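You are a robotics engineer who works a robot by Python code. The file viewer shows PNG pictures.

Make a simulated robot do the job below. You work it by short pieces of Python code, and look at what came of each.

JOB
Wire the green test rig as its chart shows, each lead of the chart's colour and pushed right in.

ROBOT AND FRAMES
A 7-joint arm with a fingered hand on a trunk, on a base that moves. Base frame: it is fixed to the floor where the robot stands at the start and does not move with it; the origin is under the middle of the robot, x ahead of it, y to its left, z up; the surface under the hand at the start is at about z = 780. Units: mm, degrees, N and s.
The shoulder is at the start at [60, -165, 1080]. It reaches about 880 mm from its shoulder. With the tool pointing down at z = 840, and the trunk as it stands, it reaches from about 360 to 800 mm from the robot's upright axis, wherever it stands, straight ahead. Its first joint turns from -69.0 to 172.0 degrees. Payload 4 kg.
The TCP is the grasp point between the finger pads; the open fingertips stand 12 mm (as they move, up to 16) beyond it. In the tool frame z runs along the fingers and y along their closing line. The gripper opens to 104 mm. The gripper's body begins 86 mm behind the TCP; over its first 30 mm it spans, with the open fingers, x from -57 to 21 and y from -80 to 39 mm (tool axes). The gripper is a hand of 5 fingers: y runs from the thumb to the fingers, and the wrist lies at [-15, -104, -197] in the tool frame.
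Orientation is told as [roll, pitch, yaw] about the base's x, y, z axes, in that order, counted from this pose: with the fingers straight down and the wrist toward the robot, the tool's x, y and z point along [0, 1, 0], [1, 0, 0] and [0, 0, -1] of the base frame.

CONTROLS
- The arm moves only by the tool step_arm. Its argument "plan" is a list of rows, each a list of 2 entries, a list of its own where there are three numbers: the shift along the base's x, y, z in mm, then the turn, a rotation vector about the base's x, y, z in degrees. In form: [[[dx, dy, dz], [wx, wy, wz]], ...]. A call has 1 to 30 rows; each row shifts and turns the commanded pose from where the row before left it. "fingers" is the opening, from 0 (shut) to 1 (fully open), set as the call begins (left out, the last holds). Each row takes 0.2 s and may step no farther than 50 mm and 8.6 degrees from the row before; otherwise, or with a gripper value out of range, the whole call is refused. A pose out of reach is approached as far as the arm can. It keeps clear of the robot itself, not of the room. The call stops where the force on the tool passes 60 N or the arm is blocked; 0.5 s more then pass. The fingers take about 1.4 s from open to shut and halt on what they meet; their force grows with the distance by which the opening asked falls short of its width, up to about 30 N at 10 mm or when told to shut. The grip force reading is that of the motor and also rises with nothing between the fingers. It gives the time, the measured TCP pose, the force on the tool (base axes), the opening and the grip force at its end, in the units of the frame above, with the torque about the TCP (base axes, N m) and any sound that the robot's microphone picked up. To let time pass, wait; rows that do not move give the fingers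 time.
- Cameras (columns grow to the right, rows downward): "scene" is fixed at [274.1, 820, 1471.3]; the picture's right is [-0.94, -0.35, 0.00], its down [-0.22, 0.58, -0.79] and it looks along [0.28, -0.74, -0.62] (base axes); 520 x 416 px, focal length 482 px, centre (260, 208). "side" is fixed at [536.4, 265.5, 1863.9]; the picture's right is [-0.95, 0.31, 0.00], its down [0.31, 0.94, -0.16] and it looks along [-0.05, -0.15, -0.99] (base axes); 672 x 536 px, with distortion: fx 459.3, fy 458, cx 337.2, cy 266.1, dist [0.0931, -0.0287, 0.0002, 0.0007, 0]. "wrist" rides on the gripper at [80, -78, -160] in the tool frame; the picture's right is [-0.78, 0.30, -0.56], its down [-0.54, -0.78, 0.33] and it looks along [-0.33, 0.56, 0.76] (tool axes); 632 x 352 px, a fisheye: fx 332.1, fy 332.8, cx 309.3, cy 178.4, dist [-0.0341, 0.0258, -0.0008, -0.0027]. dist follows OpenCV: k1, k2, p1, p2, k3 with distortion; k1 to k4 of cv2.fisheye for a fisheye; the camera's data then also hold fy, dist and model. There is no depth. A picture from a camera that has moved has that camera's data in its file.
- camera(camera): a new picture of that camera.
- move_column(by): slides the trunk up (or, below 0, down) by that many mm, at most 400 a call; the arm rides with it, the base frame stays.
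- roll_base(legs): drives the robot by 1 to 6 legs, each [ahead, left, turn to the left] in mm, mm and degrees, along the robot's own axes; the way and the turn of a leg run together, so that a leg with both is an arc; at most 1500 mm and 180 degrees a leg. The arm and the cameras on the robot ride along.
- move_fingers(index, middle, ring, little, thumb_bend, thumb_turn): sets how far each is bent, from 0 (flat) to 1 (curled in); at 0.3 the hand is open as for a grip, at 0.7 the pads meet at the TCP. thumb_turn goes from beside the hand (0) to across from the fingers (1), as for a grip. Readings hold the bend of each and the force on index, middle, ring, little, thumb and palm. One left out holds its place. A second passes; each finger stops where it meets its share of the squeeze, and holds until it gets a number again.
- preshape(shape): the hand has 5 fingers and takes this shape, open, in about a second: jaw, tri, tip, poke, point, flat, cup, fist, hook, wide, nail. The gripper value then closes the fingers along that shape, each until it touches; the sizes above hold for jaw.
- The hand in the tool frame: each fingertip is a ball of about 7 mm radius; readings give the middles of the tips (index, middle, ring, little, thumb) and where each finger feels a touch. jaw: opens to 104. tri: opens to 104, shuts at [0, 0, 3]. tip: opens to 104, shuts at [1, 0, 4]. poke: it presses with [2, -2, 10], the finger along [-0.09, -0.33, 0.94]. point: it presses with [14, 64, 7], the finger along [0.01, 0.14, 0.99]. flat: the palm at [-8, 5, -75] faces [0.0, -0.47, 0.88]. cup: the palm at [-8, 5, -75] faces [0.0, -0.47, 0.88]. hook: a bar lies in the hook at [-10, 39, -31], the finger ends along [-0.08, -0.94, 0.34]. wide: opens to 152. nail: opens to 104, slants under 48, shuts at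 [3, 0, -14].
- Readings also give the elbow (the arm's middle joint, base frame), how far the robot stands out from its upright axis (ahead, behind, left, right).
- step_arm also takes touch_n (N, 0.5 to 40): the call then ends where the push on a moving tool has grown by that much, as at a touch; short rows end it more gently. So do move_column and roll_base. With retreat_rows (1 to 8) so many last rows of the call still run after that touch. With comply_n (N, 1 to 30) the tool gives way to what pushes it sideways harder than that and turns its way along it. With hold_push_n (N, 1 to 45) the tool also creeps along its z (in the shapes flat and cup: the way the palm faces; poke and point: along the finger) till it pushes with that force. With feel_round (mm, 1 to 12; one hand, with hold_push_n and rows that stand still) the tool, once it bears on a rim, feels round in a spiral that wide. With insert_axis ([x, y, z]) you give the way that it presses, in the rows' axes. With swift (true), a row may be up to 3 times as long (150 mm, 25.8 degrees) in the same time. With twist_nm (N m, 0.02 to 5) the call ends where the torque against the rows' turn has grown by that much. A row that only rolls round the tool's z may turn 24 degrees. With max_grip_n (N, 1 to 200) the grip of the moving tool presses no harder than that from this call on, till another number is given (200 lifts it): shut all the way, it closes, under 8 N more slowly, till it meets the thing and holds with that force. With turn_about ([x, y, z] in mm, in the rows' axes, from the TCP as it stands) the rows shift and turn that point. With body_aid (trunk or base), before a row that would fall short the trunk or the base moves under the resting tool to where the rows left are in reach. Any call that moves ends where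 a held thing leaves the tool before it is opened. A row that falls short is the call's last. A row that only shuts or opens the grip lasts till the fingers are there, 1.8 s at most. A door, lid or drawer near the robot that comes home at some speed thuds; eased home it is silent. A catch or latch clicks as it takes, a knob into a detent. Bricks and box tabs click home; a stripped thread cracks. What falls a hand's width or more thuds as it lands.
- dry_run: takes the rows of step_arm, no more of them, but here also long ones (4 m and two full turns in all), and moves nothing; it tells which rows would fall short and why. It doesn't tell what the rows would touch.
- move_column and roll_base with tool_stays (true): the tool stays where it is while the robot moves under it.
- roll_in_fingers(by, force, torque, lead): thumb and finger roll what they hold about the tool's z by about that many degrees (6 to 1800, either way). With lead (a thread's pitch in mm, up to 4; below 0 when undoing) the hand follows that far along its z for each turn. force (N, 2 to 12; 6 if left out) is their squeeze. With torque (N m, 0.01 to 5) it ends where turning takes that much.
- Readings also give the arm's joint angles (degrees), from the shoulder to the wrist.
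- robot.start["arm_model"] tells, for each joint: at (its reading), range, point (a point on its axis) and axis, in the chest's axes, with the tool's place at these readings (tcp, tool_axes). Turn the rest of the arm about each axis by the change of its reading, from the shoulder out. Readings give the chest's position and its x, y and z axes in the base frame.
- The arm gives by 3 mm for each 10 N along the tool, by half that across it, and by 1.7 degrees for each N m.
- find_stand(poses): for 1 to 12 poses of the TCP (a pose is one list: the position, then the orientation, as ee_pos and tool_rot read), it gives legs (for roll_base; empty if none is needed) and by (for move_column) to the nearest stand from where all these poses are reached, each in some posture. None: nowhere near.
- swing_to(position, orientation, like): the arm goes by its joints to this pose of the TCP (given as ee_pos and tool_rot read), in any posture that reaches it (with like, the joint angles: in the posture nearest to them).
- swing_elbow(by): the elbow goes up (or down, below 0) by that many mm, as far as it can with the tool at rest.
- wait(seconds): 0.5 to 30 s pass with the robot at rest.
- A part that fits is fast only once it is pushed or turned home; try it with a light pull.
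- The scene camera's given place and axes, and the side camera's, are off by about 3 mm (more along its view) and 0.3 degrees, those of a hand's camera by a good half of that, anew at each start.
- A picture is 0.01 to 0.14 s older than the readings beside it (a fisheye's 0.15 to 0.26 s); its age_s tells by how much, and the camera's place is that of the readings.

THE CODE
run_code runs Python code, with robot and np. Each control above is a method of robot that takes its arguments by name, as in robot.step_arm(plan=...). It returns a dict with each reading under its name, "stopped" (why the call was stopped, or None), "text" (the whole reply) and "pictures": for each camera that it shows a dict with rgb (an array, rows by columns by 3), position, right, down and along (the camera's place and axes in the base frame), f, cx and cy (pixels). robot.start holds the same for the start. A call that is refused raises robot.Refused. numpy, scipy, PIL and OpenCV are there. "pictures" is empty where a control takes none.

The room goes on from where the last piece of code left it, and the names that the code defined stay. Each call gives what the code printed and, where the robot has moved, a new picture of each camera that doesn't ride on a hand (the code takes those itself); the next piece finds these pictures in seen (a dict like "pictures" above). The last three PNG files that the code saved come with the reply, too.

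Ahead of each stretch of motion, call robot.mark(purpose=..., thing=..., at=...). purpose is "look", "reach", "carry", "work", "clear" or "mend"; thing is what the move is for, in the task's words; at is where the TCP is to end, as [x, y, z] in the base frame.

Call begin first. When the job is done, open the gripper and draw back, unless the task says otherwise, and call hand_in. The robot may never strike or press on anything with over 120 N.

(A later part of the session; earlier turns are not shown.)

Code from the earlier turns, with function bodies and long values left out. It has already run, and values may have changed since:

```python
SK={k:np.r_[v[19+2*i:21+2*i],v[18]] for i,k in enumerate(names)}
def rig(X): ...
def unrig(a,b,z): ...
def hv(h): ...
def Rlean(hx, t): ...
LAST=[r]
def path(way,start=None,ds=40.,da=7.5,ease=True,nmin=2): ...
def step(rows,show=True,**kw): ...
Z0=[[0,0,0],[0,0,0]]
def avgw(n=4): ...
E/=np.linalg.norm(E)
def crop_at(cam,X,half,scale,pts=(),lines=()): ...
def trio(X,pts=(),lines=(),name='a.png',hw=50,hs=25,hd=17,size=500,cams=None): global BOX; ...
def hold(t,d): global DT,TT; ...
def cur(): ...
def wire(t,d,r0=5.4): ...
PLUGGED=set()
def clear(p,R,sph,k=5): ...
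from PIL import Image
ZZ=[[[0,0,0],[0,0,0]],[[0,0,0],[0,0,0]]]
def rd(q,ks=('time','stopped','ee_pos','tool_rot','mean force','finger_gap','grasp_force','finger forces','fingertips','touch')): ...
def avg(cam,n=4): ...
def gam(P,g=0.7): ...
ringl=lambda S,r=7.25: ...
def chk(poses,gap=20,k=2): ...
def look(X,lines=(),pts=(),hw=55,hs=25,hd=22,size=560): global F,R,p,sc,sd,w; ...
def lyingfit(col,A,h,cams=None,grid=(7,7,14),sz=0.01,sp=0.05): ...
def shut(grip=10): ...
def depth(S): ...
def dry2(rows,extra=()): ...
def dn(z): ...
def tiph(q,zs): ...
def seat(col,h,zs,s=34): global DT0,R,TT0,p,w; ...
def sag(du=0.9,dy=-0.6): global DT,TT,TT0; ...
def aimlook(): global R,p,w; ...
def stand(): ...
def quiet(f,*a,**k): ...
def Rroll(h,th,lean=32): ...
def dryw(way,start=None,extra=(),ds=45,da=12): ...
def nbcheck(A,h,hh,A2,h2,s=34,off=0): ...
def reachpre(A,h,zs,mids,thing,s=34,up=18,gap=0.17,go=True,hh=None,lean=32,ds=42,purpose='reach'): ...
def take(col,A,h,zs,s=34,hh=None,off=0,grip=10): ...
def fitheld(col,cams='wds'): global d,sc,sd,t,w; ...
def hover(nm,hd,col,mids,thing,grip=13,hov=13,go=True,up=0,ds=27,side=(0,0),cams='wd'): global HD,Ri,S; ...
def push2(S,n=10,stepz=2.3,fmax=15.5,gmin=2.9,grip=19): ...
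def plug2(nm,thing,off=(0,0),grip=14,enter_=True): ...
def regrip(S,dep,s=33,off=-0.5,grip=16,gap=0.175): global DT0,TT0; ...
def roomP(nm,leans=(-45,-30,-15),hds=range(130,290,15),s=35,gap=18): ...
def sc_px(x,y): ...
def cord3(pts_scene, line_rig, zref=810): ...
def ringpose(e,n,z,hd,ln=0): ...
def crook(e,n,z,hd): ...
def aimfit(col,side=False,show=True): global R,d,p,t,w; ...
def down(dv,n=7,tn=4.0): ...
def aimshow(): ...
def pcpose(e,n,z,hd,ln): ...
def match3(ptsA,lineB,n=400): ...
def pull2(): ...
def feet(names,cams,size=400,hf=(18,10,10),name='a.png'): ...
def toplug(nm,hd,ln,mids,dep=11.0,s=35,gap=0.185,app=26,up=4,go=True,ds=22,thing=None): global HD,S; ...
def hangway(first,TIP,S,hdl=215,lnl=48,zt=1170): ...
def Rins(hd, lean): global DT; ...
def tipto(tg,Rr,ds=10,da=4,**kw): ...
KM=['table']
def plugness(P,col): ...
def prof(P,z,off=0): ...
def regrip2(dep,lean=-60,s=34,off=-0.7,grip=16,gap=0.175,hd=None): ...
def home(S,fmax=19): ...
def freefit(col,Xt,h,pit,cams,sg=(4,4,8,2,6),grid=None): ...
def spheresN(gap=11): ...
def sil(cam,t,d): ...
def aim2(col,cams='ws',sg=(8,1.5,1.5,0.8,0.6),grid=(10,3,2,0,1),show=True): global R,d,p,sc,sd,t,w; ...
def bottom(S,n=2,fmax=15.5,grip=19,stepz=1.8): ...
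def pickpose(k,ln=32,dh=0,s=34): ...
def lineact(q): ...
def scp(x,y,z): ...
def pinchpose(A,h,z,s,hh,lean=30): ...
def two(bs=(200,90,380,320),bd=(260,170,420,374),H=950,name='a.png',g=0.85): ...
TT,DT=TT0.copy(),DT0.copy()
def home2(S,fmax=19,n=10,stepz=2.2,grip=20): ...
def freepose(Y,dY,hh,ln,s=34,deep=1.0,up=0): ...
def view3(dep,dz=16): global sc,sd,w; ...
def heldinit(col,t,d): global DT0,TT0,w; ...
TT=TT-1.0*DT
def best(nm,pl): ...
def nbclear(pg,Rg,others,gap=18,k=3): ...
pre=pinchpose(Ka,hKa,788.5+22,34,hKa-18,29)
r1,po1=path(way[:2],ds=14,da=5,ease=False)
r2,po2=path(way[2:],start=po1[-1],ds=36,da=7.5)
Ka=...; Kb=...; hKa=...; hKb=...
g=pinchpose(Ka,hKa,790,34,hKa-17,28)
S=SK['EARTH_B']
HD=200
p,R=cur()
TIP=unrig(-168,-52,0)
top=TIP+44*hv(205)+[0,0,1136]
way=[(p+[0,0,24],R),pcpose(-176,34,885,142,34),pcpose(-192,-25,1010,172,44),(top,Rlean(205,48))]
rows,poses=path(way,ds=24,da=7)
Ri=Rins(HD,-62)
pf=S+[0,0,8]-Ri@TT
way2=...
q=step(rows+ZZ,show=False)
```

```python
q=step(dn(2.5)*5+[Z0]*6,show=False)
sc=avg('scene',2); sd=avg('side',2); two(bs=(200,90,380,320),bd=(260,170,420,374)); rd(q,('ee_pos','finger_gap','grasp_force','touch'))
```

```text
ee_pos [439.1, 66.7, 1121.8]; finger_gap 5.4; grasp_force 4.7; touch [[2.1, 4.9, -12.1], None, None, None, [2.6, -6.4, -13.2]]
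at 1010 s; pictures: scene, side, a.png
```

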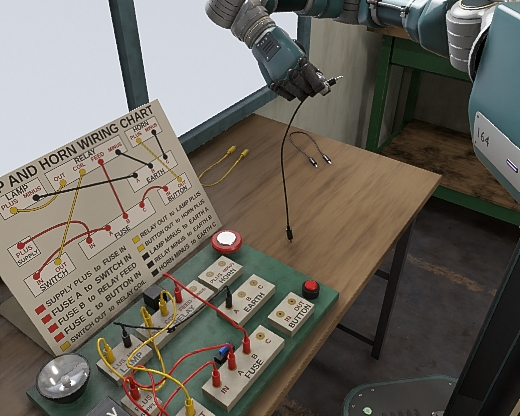

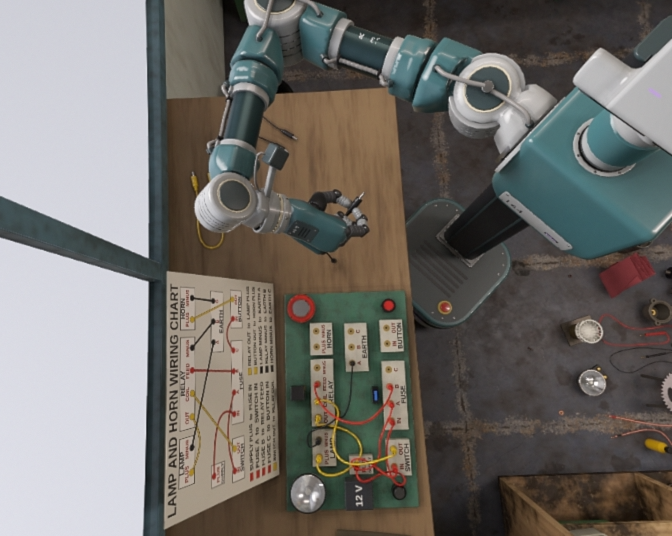

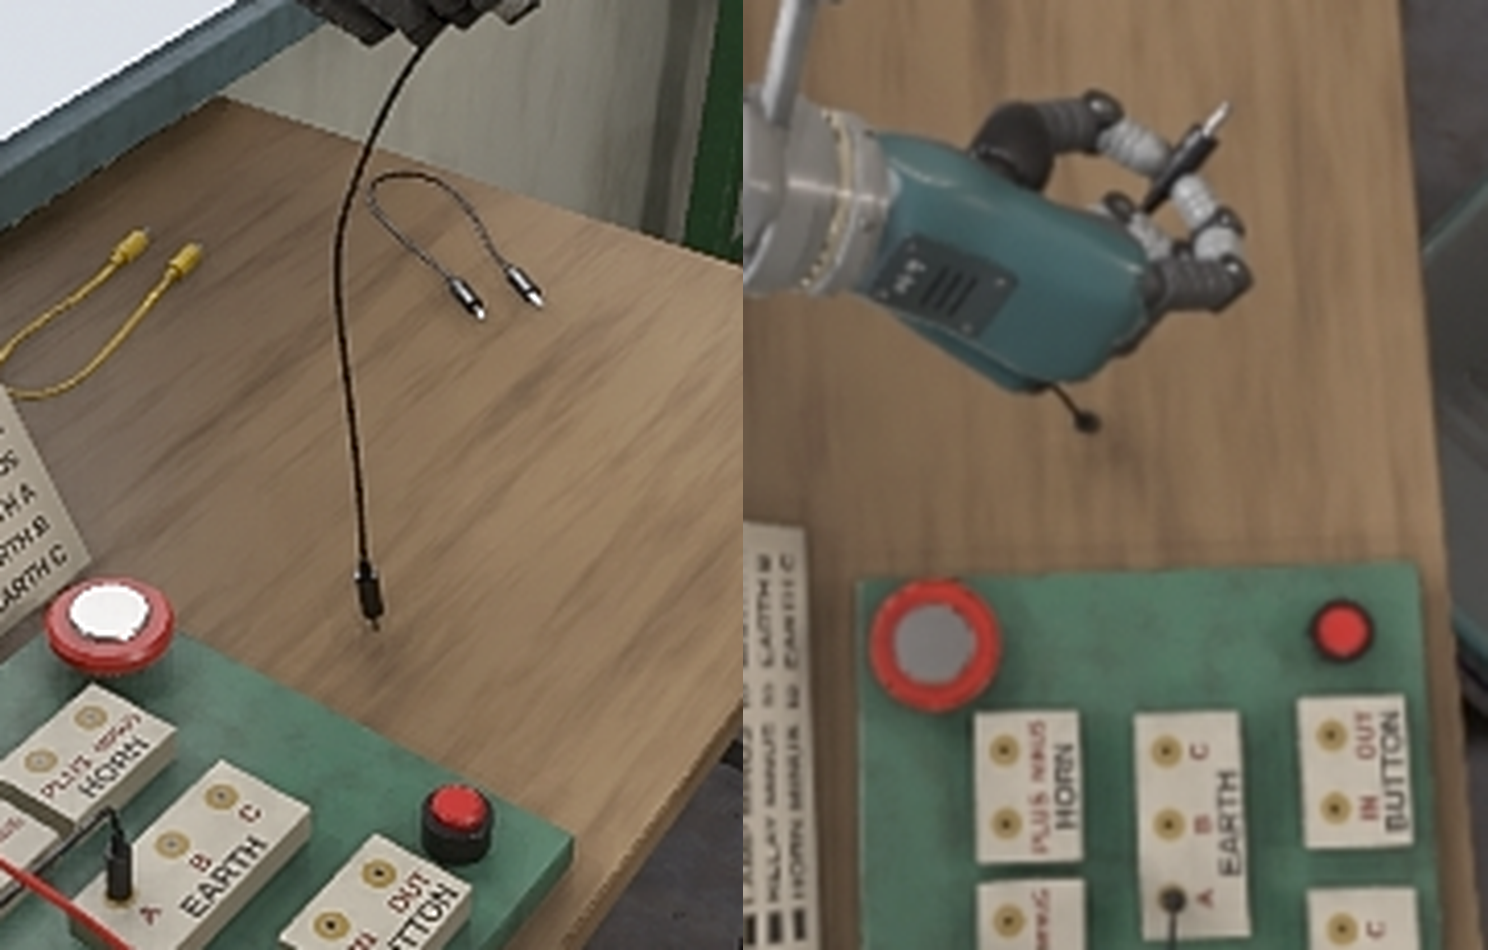

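```python
way2=[(unrig(-140,-92,1098),Rlean(205,44)),(unrig(-82,-104,1036),Rlean(204,28)),(unrig(-28,-108,968),Rlean(202,-4)),(unrig(8,-100,912),Rlean(201,-38)),(pf+[0,0,28]-5*E,Rlean(HD,-57)),(pf,Ri)]
rows,poses=path(way2,ds=24,da=7); chk(poses[1:],7); print(len(rows),dry2(rows,dn(16)))
q=step(rows+ZZ,show=False,max_grip_n=14); rd(q,('stopped','mean force','finger_gap','grasp_force','finger forces','touch'))
KM[0]='bright'; r_=aim2('K','wds',sg=(15,3,1,2,0.8),grid=(20,5,1,2,1)); two(bs=(160,190,360,376),bd=(280,230,430,430),H=900,name='b.png')
```

```text
least clearance [((14.2, 'iDIP', 'EARTH_A'), 19), ((17.9, 'itip', 'EARTH_A'), 18), ((29.8, 'itip', 'EARTH_A'), 17)]
20 True
stopped None; mean force [0.24, 0.08, -0.48]; finger_gap 5.4; grasp_force 6.7; finger forces [5.4, 0.0, 0.0, 0.0, 5.5, 0.0]; touch [[1.5, 3.8, -11.5], None, None, None, [2.5, -7.1, -11.4]]
edges [14, 10, 3] rms 0.51 x [-15.02   1.11   1.56   0.49  -0.11] sd [3.67 1.73 0.16 0.88 0.41] bias [ 0.59 -0.06  0.45]
held: TT [34.95 -6.58 -4.26] a 12.9 b -7.1
ring seen: side 0.4 along 1.6 score 0.15 | tip-S [-8.68 -1.97  7.13] | side as seen -4.4, along by model -7.9 | tilt 15
at 1015 s; pictures: scene, side, a.png, b.png
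```

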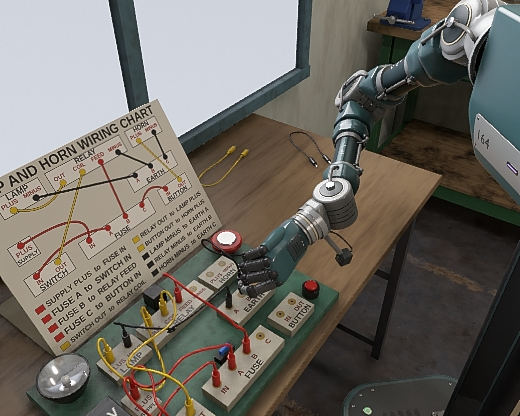

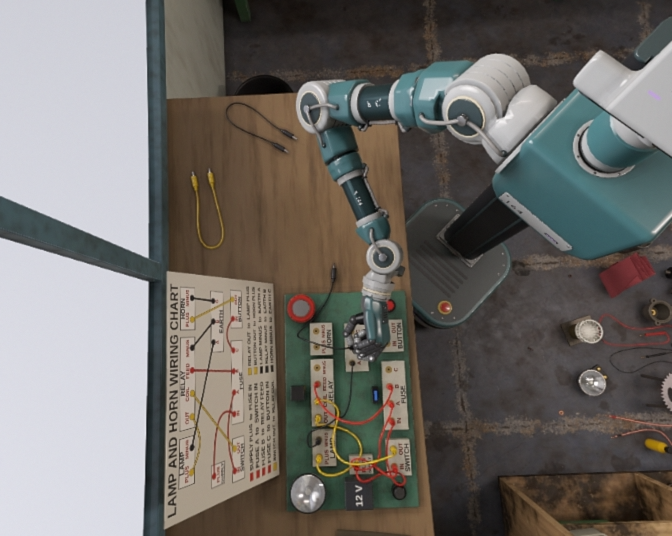

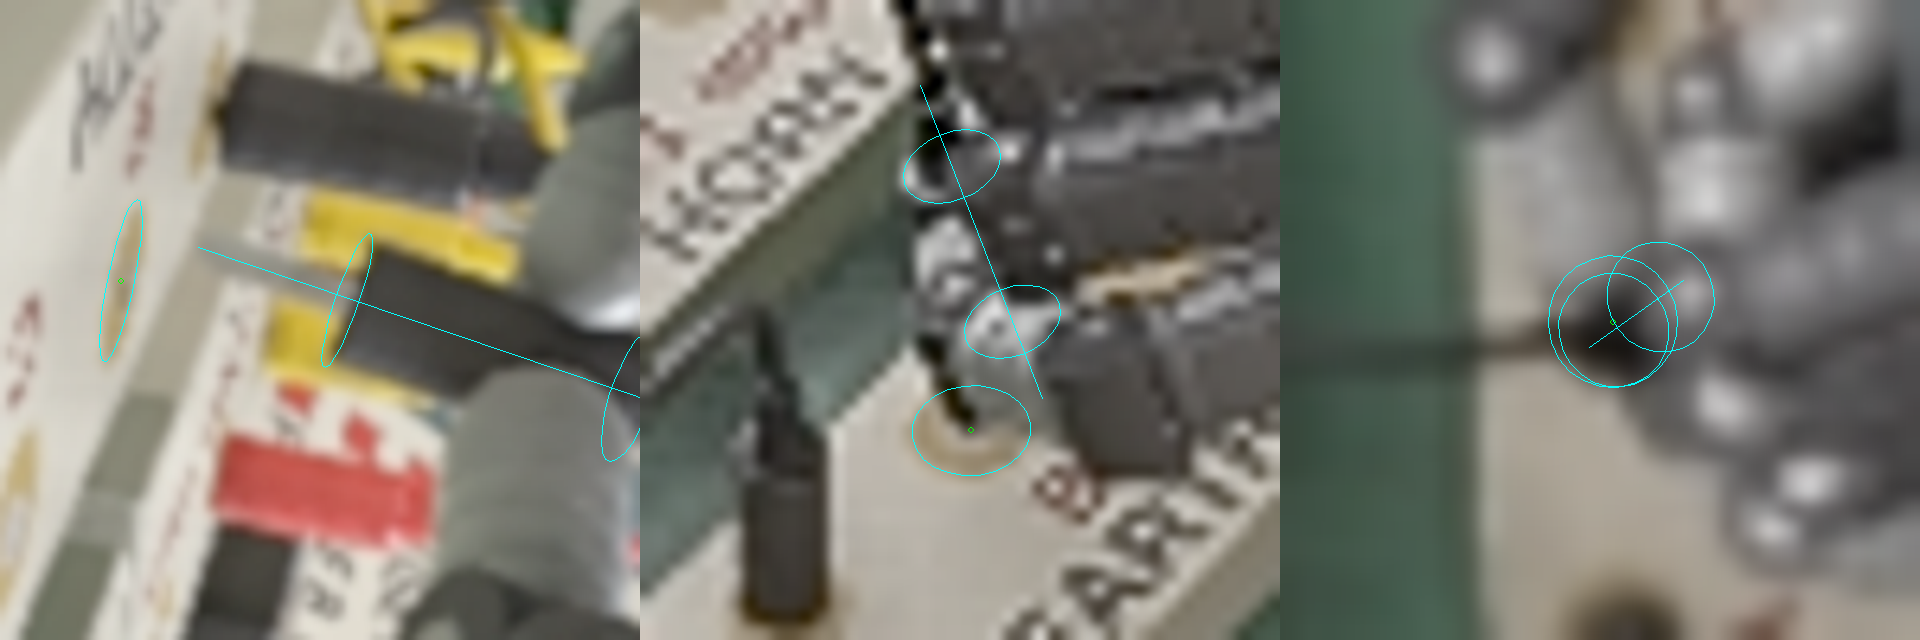

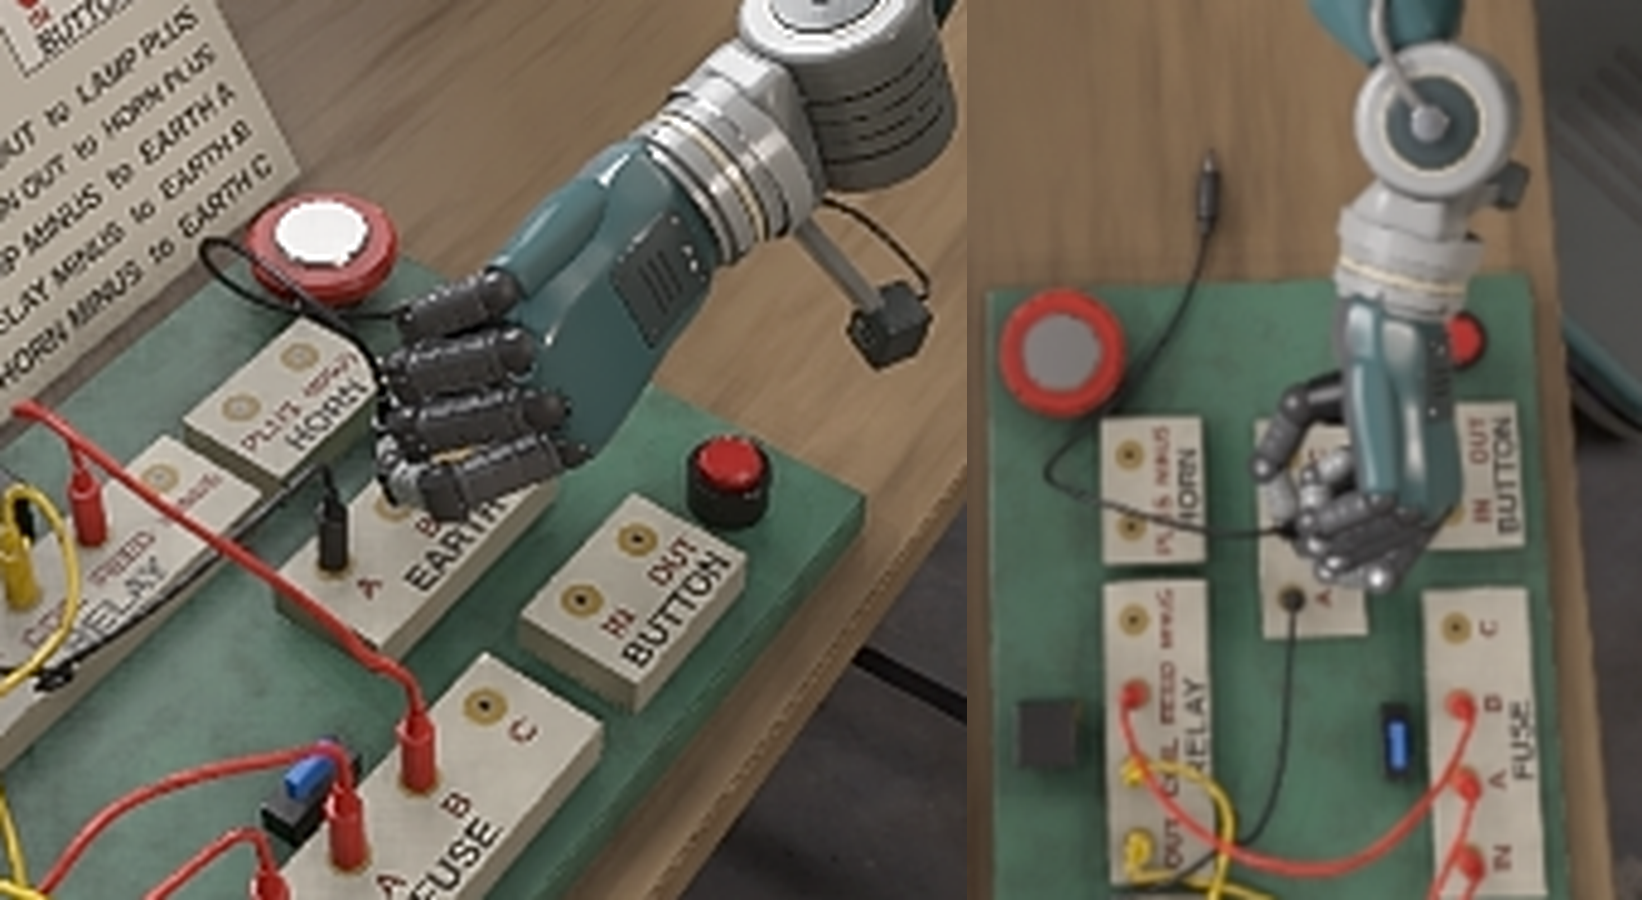

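```python
w=avgw(10)
feet(['EARTH_A','RELAY_FEED'],[gam(w,0.75),gam(sc,0.7)],size=600,hf=(22,10),name='a.png')
for ln in (-62,-66,-70,-74):
    Ri=Rins(HD,ln); print(ln,clear(S-[0,0,7]-Ri@TT,Ri,spheresN(7),3))
```

```text
-62 [(4.4, 'iDIP', 'EARTH_A'), (9.1, 'itip', 'EARTH_A'), (13.5, 'mPIP', 'EARTH_A')]
-66 [(7.2, 'iDIP', 'EARTH_A'), (10.5, 'itip', 'EARTH_A'), (16.2, 'tIP', 'EARTH')]
-70 [(8.2, 'cam', 'table'), (9.9, 'iDIP', 'EARTH_A'), (12.1, 'itip', 'EARTH_A')]
-74 [(-3.8, 'cam', 'table'), (12.6, 'iDIP', 'EARTH_A'), (13.8, 'itip', 'EARTH_A')]
at 1015 s; pictures: a.png
```

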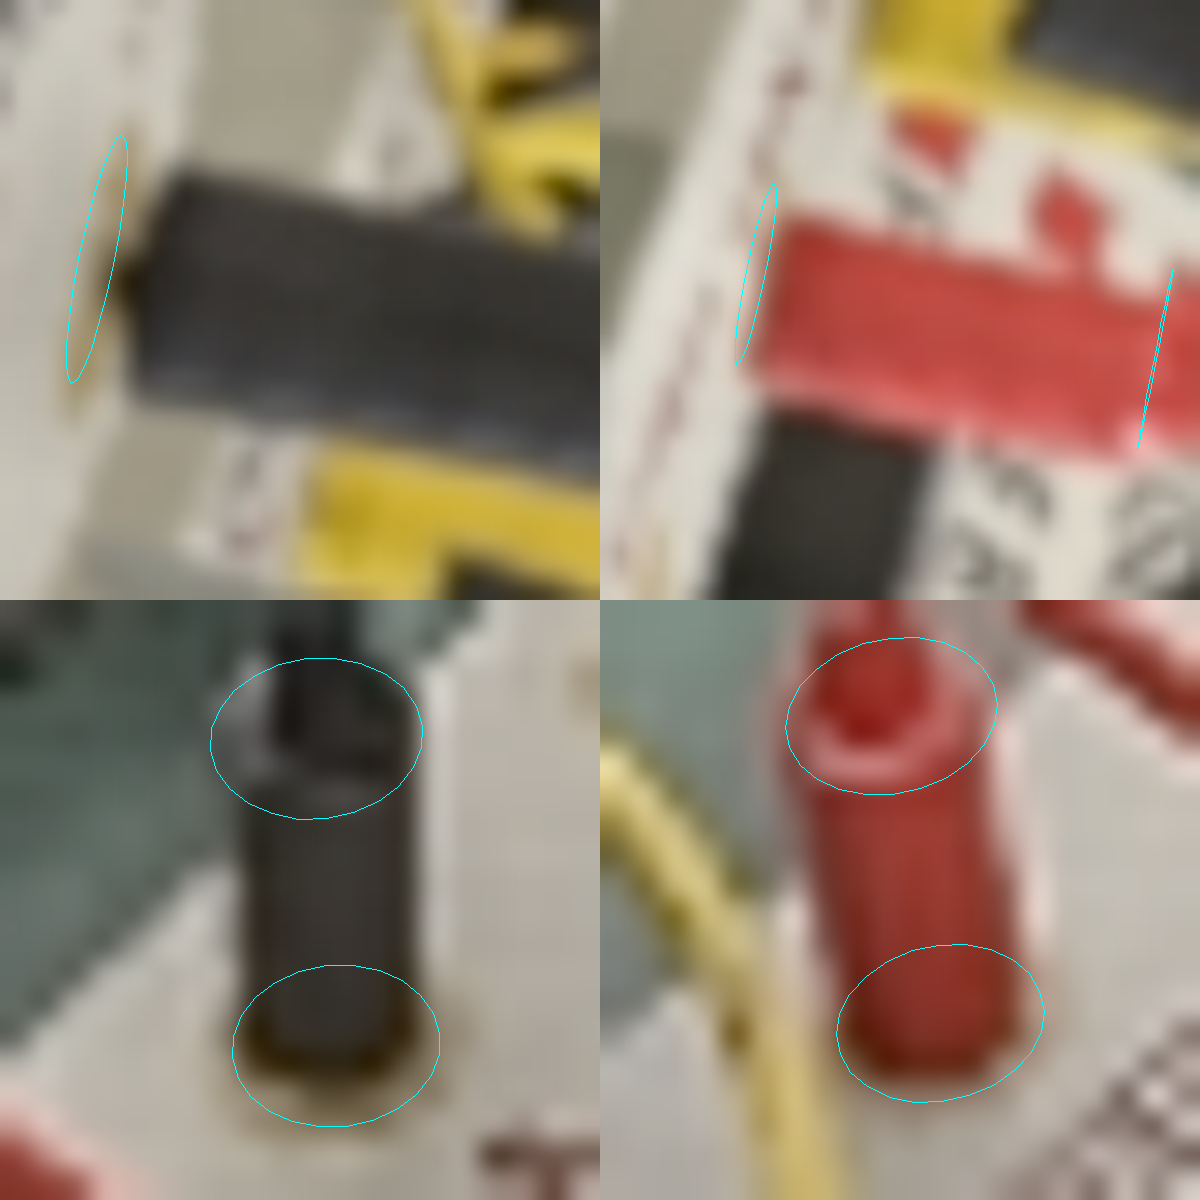

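```python
PLUGGED.add('EARTH_B'); roomP('EARTH_A',leans=(-58,-45,-30,-15),hds=range(110,270,10)); PLUGGED.discard('EARTH_B')
```

```text
EARTH_A -58 110:14 120:11 130:10 140:5 150:-1 160:-7 170:-12 180:-9 190:-6 200:-3 210:1 220:5 230:8 240:6 250:5 260:-0
EARTH_A -45 110:14 120:12 130:10 140:4 150:-2 160:-8 170:-12 180:-8 190:-6 200:-2 210:4 220:8 230:13 240:13 250:13 260:13
EARTH_A -30 110:14 120:12 130:9 140:3 150:-3 160:-9 170:-12 180:-8 190:-4 200:1 210:7 220:13 230:14 240:14 250:14 260:14
EARTH_A -15 110:14 120:12 130:7 140:1 150:-5 160:-10 170:-11 180:-5 190:-0 200:6 210:12 220:14 230:14 240:14 250:14 260:14
at 1015 s; pictures: none, as the robot has not moved
```

```python
TT0,DT0=TT.copy(),DT.copy()
q=tipto(S+[0,0,3.5]-0.5*hv(HD),Rins(HD,-68),ds=4,da=3)
r_=aim2('K','wd',sg=(5,2,0.8,1.0,0.6),grid=(5,2,1,1,1))
```

```text
edges [15, 10] rms 0.45 x [-5.61 -0.59 -0.28  0.24 -0.36] sd [2.26 1.02 0.24 0.68 0.3 ] bias [ 0.72 -0.31]
held: TT [35.11 -7.22 -7.28] a 7.2 b -7.7
ring seen: side 1.2 along 11.3 score 0.08 | tip-S [-1.01 -1.22  5.95] | side as seen -0.9, along by model -1.6 | tilt 15
at 1016 s; pictures: scene, side, a.png
```

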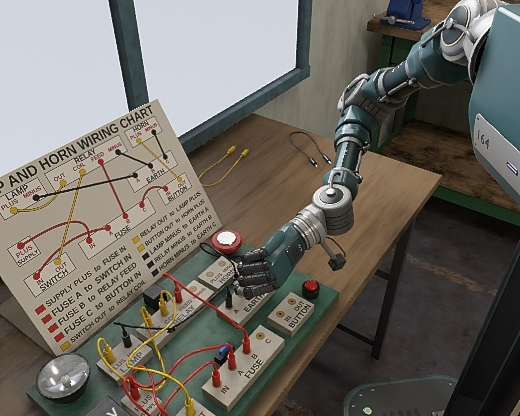

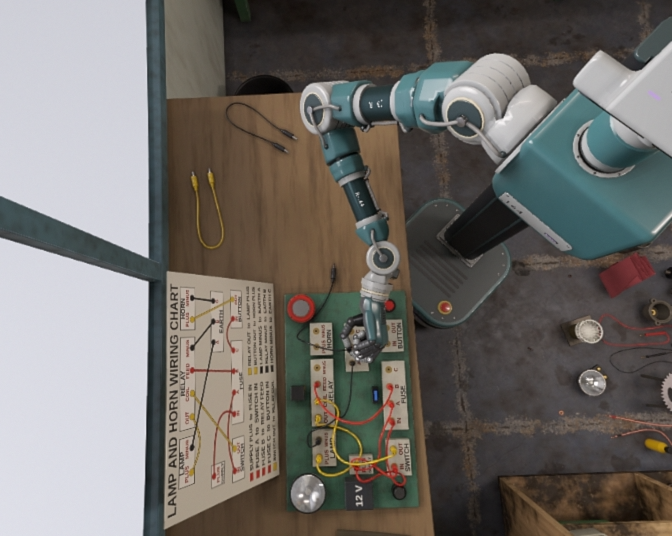

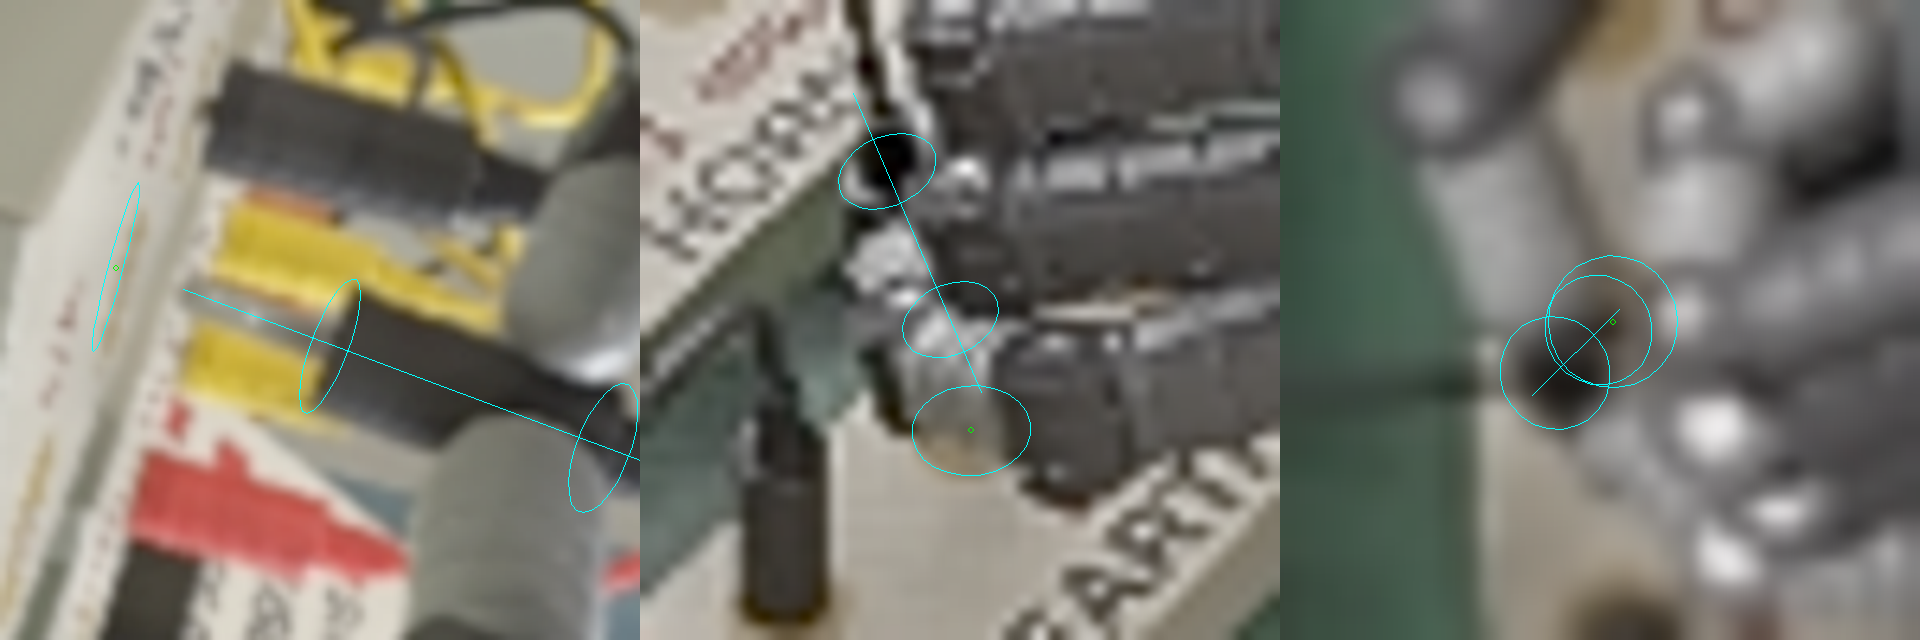

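```python
TT=TT-0.7*DT; TT0,DT0=TT.copy(),DT.copy()
robot.mark(purpose='work',thing='black plug into EARTH B',at=(cur()[0]+[0,0,-18]).tolist())
q=step([[[1.1,0.8,-1.5],[0,0,0]]]*2+dn(1.1)*7,touch_n=2.2,show=False); print(q['stopped'],q['wrist_force'],'depth %.1f'%depth(S),q['finger_gap'])
q=step(ZZ,show=False); lineact(q); r_=aim2('K','wd',sg=(5,2,0.8,1.0,0.6),grid=(5,2,1,1,1))
```

```text
stopped in row 7: the force on the tool changed by as much as was asked; the commanded pose now lies on the row's line, as far along as the tool got [0.4, -0.3, -0.4] depth -1.0 5.0
F [0.21, 0.0, -0.08] gap 5.5 line near -11.9 index 26.7 | pinch near -8.8 index 2.2 up 33.1 | depth -1.1 []
edges [16, 6] rms 0.38 x [-1.16 -0.03 -0.01 -0.2  -0.01] sd [2.65 1.17 0.27 0.7  0.31] bias [ 0.73 -0.27]
held: TT [34.51 -7.15 -8.22] a 6.1 b -7.7
ring seen: side -0.2 along -1.1 score 0.04 | tip-S [-0.56  0.5   1.39] | side as seen -0.5, along by model -0.1 | tilt 16
at 1019 s; pictures: scene, side, a.png
```

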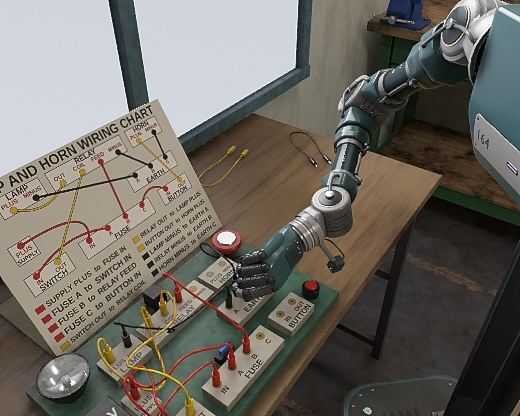

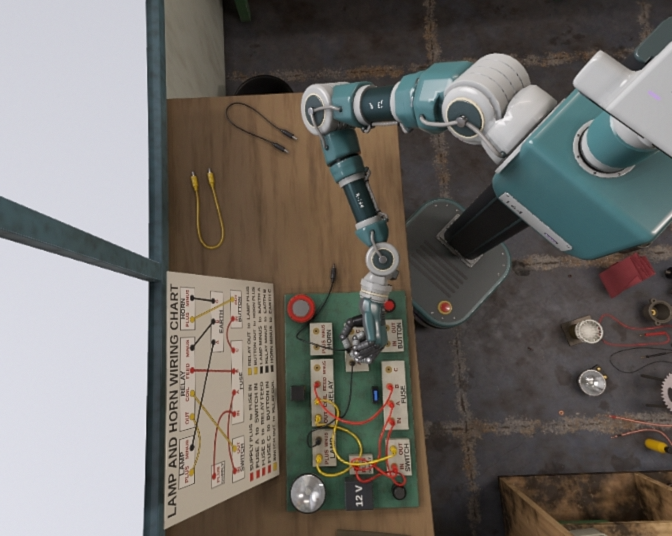

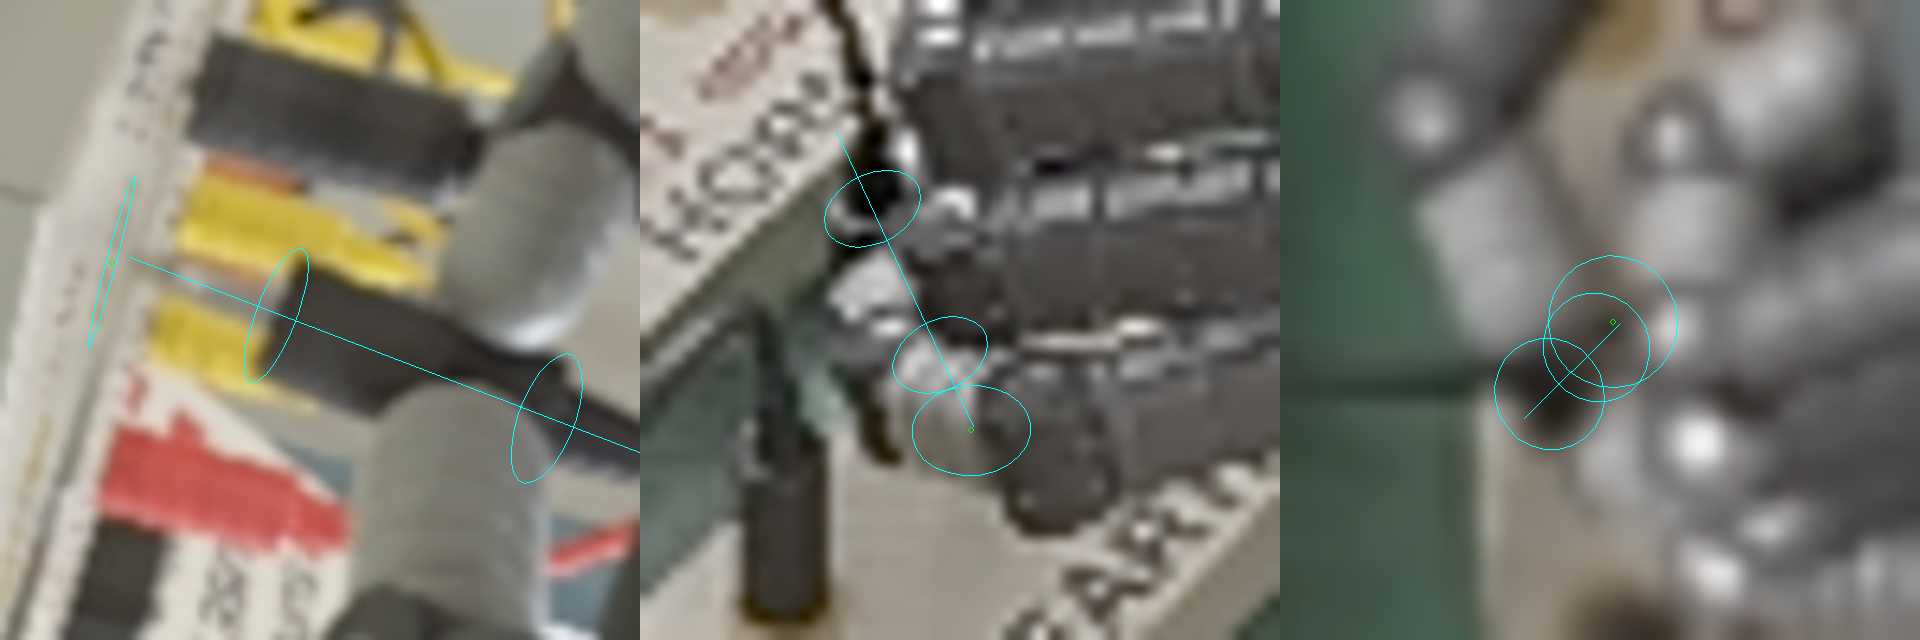

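```python
TT=TT-0.5*DT
q=step([[(-1.8*hv(HD)+0.4*hv(HD+90)).tolist(),[0,0,0]],Z0],show=False)
q=step(dn(0.9)*7,touch_n=2.2,show=False); print(q['stopped'],q['wrist_force'],'depth %.1f'%depth(S),q['finger_gap'])
q=step(ZZ,show=False); lineact(q); r_=aim2('K','wd',sg=(5,2,0.8,1.0,0.6),grid=(5,2,1,1,1))
```

```text
stopped in row 5: the force on the tool changed by as much as was asked; the commanded pose now lies on the row's line, as far along as the tool got [-0.1, -0.4, -0.2] depth -1.0 5.6
F [-0.1, -0.01, -0.35] gap 5.5 line near 20.3 index 14.7 | pinch near -12.4 index 1.1 up 32.0 | depth -1.0 []
edges [10, 6] rms 0.46 x [-4.1   1.07 -0.03  0.3  -0.06] sd [2.61 1.18 0.29 0.68 0.31] bias [ 0.67 -0.22]
held: TT [34.63 -6.58 -9.35] a 3.1 b -6.6
ring seen: side 4.8 along 167.8 score 0.12 | tip-S [0.36 0.53 0.94] | side as seen -2.6, along by model 0.6 | tilt 19
at 1022 s; pictures: scene, side, a.png
```

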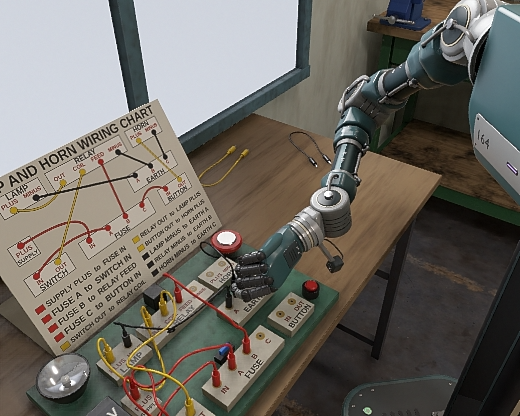

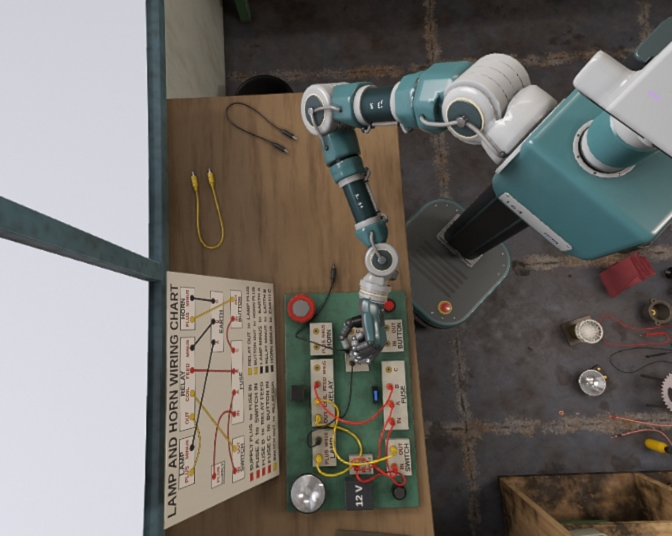

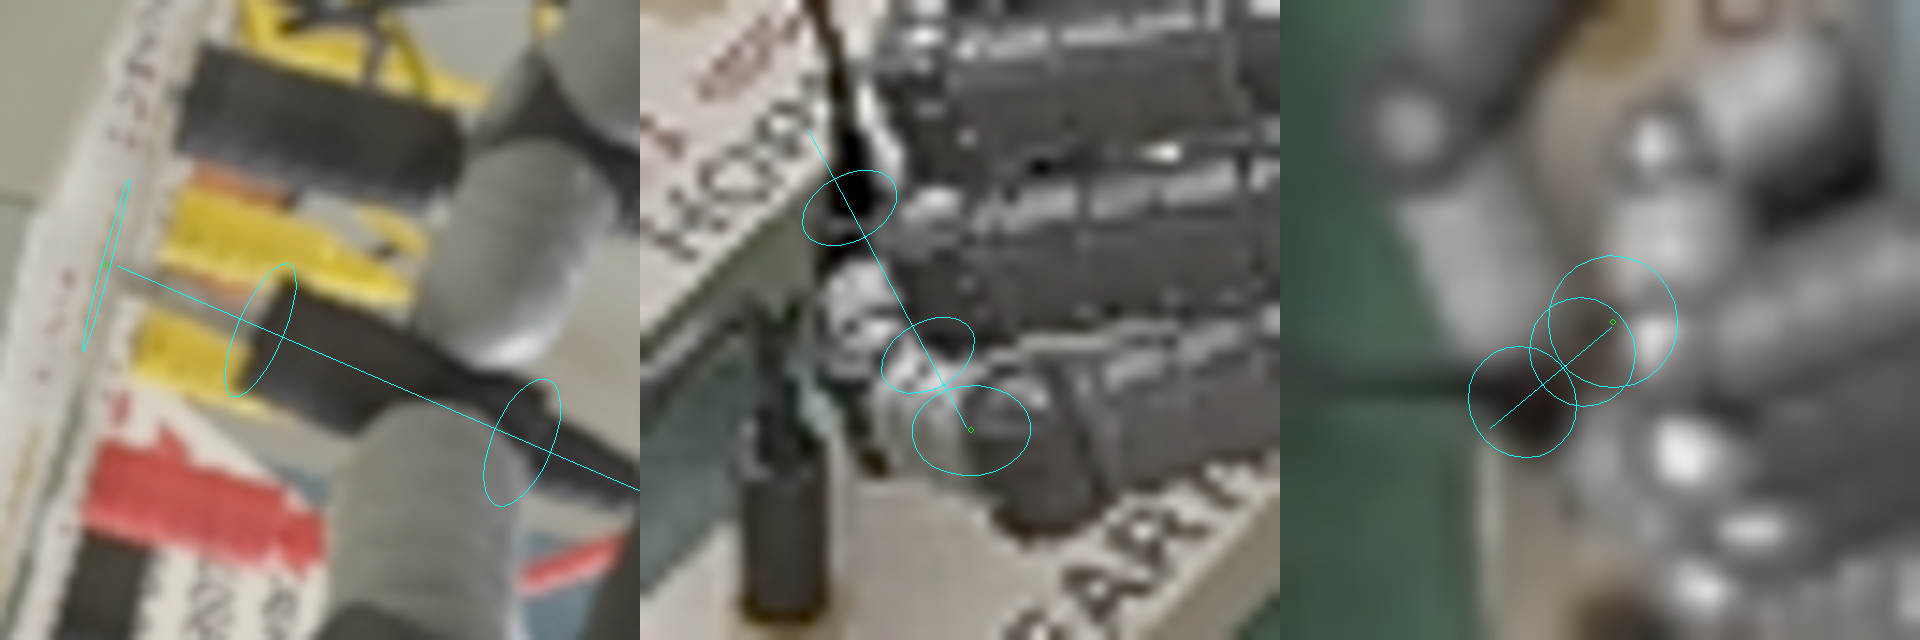

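```python
q=LAST[0]; print(q['fingertips'][0],q['fingertips'][4],q['touch'],q['finger forces'],q['grasp_force'])
w=avgw(12); sc=avg('scene',16); sd=avg('side',16); p,R=cur(); t=p+R@TT; d=R@DT
c=w['position']; al=(S-c)*[1,1,0]; al/=np.linalg.norm(al); print('view heading',np.degrees(np.arctan2(al[1],al[0])))
G=t-32*d; L=[]
for k in (-3,0,3):
    t2=t+k*al; d2=(t2-G)/np.linalg.norm(t2-G); dt=R.T@d2; print(k,'a %.1f b %.1f'%(np.degrees(np.arctan2(dt[2],dt[0])),np.degrees(np.arcsin(dt[1])))); L.append(wire(t2,d2,6))
I=Image.new('RGB',(1800,1200))
for j,(cam,hf) in enumerate(((gam(w,0.55),22),(gam(sd,0.55),11))):
    for i in range(3):
        im,box=crop_at(cam,t-(12 if j==0 else 20)*d,hf,300/hf,[S],L[i][1:]); I.paste(im,(600*i,600*j))
I.save('a.png')
```

```text
[4.3, 8.7, -14.6] [3.4, -11.9, -14.9] [[1.6, 4.0, -10.1], None, None, None, [1.9, -6.6, -10.0]] [5.2, 0.0, 0.1, 0.0, 5.5, 0.0] 6.6
view heading 42.388763863675976
-3 a -1.5 b -8.6
0 a 3.1 b -6.6
3 a 7.9 b -4.4
at 1022 s; pictures: a.png
```

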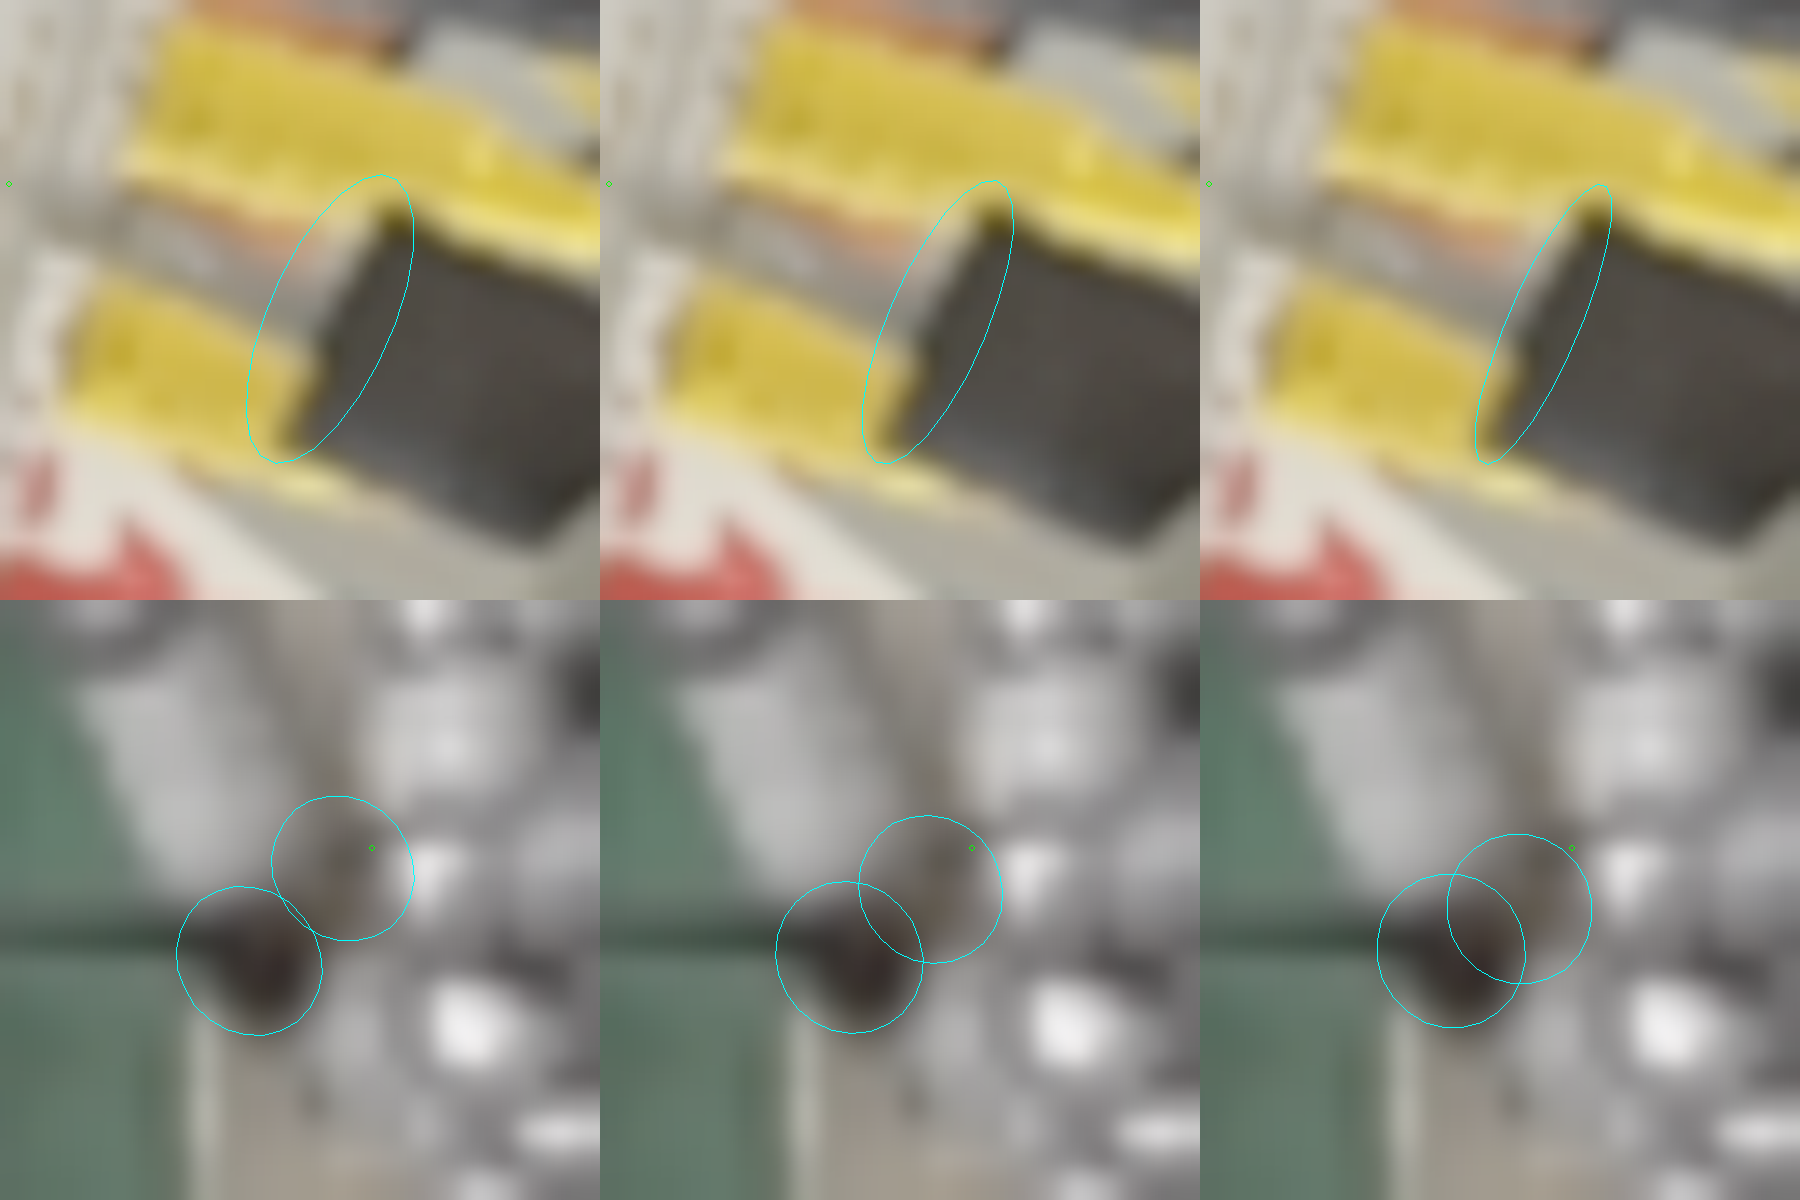

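```python
t2=t+4.5*al; hold(t2,(t2-G)/np.linalg.norm(t2-G)); TT0,DT0=TT.copy(),DT.copy()
q=step([[(-2.3*al+[0,0,0.8]).tolist(),[0,0,0]],[(-2.3*al).tolist(),[0,0,0]],Z0],show=False)
q=step(dn(0.9)*8,touch_n=2.2,show=False); print(q['stopped'],q['wrist_force'],'depth %.1f'%depth(S),q['finger_gap'])
q=step(ZZ,show=False); lineact(q)
def viewT():
    global w,sc,sd,t,d
    w=avgw(6); sc=avg('scene',6); sd=avg('side',6); p,R=cur(); t=p+R@TT; d=R@DT; print('tip-S',t-S)
    trio(S+[0,0,18],lines=wire(t,d,6)+[ringl(S)],pts=[S],hw=50,hs=22,hd=16,size=640,cams=(gam(w,0.65),gam(sc,0.65),gam(sd,0.7)))
viewT()
```

```text
stopped in row 4: the force on the tool changed by as much as was asked; the commanded pose now lies on the row's line, as far along as the tool got [1.2, 0.2, -0.6] depth -0.1 5.8
F [0.02, 0.22, -0.15] gap 5.9 line near 31.2 index -17.8 | pinch near -9.0 index -1.4 up 31.3 | depth -0.1 []
tip-S [1.21 0.4  0.13]
at 1025 s; pictures: scene, side, a.png
```

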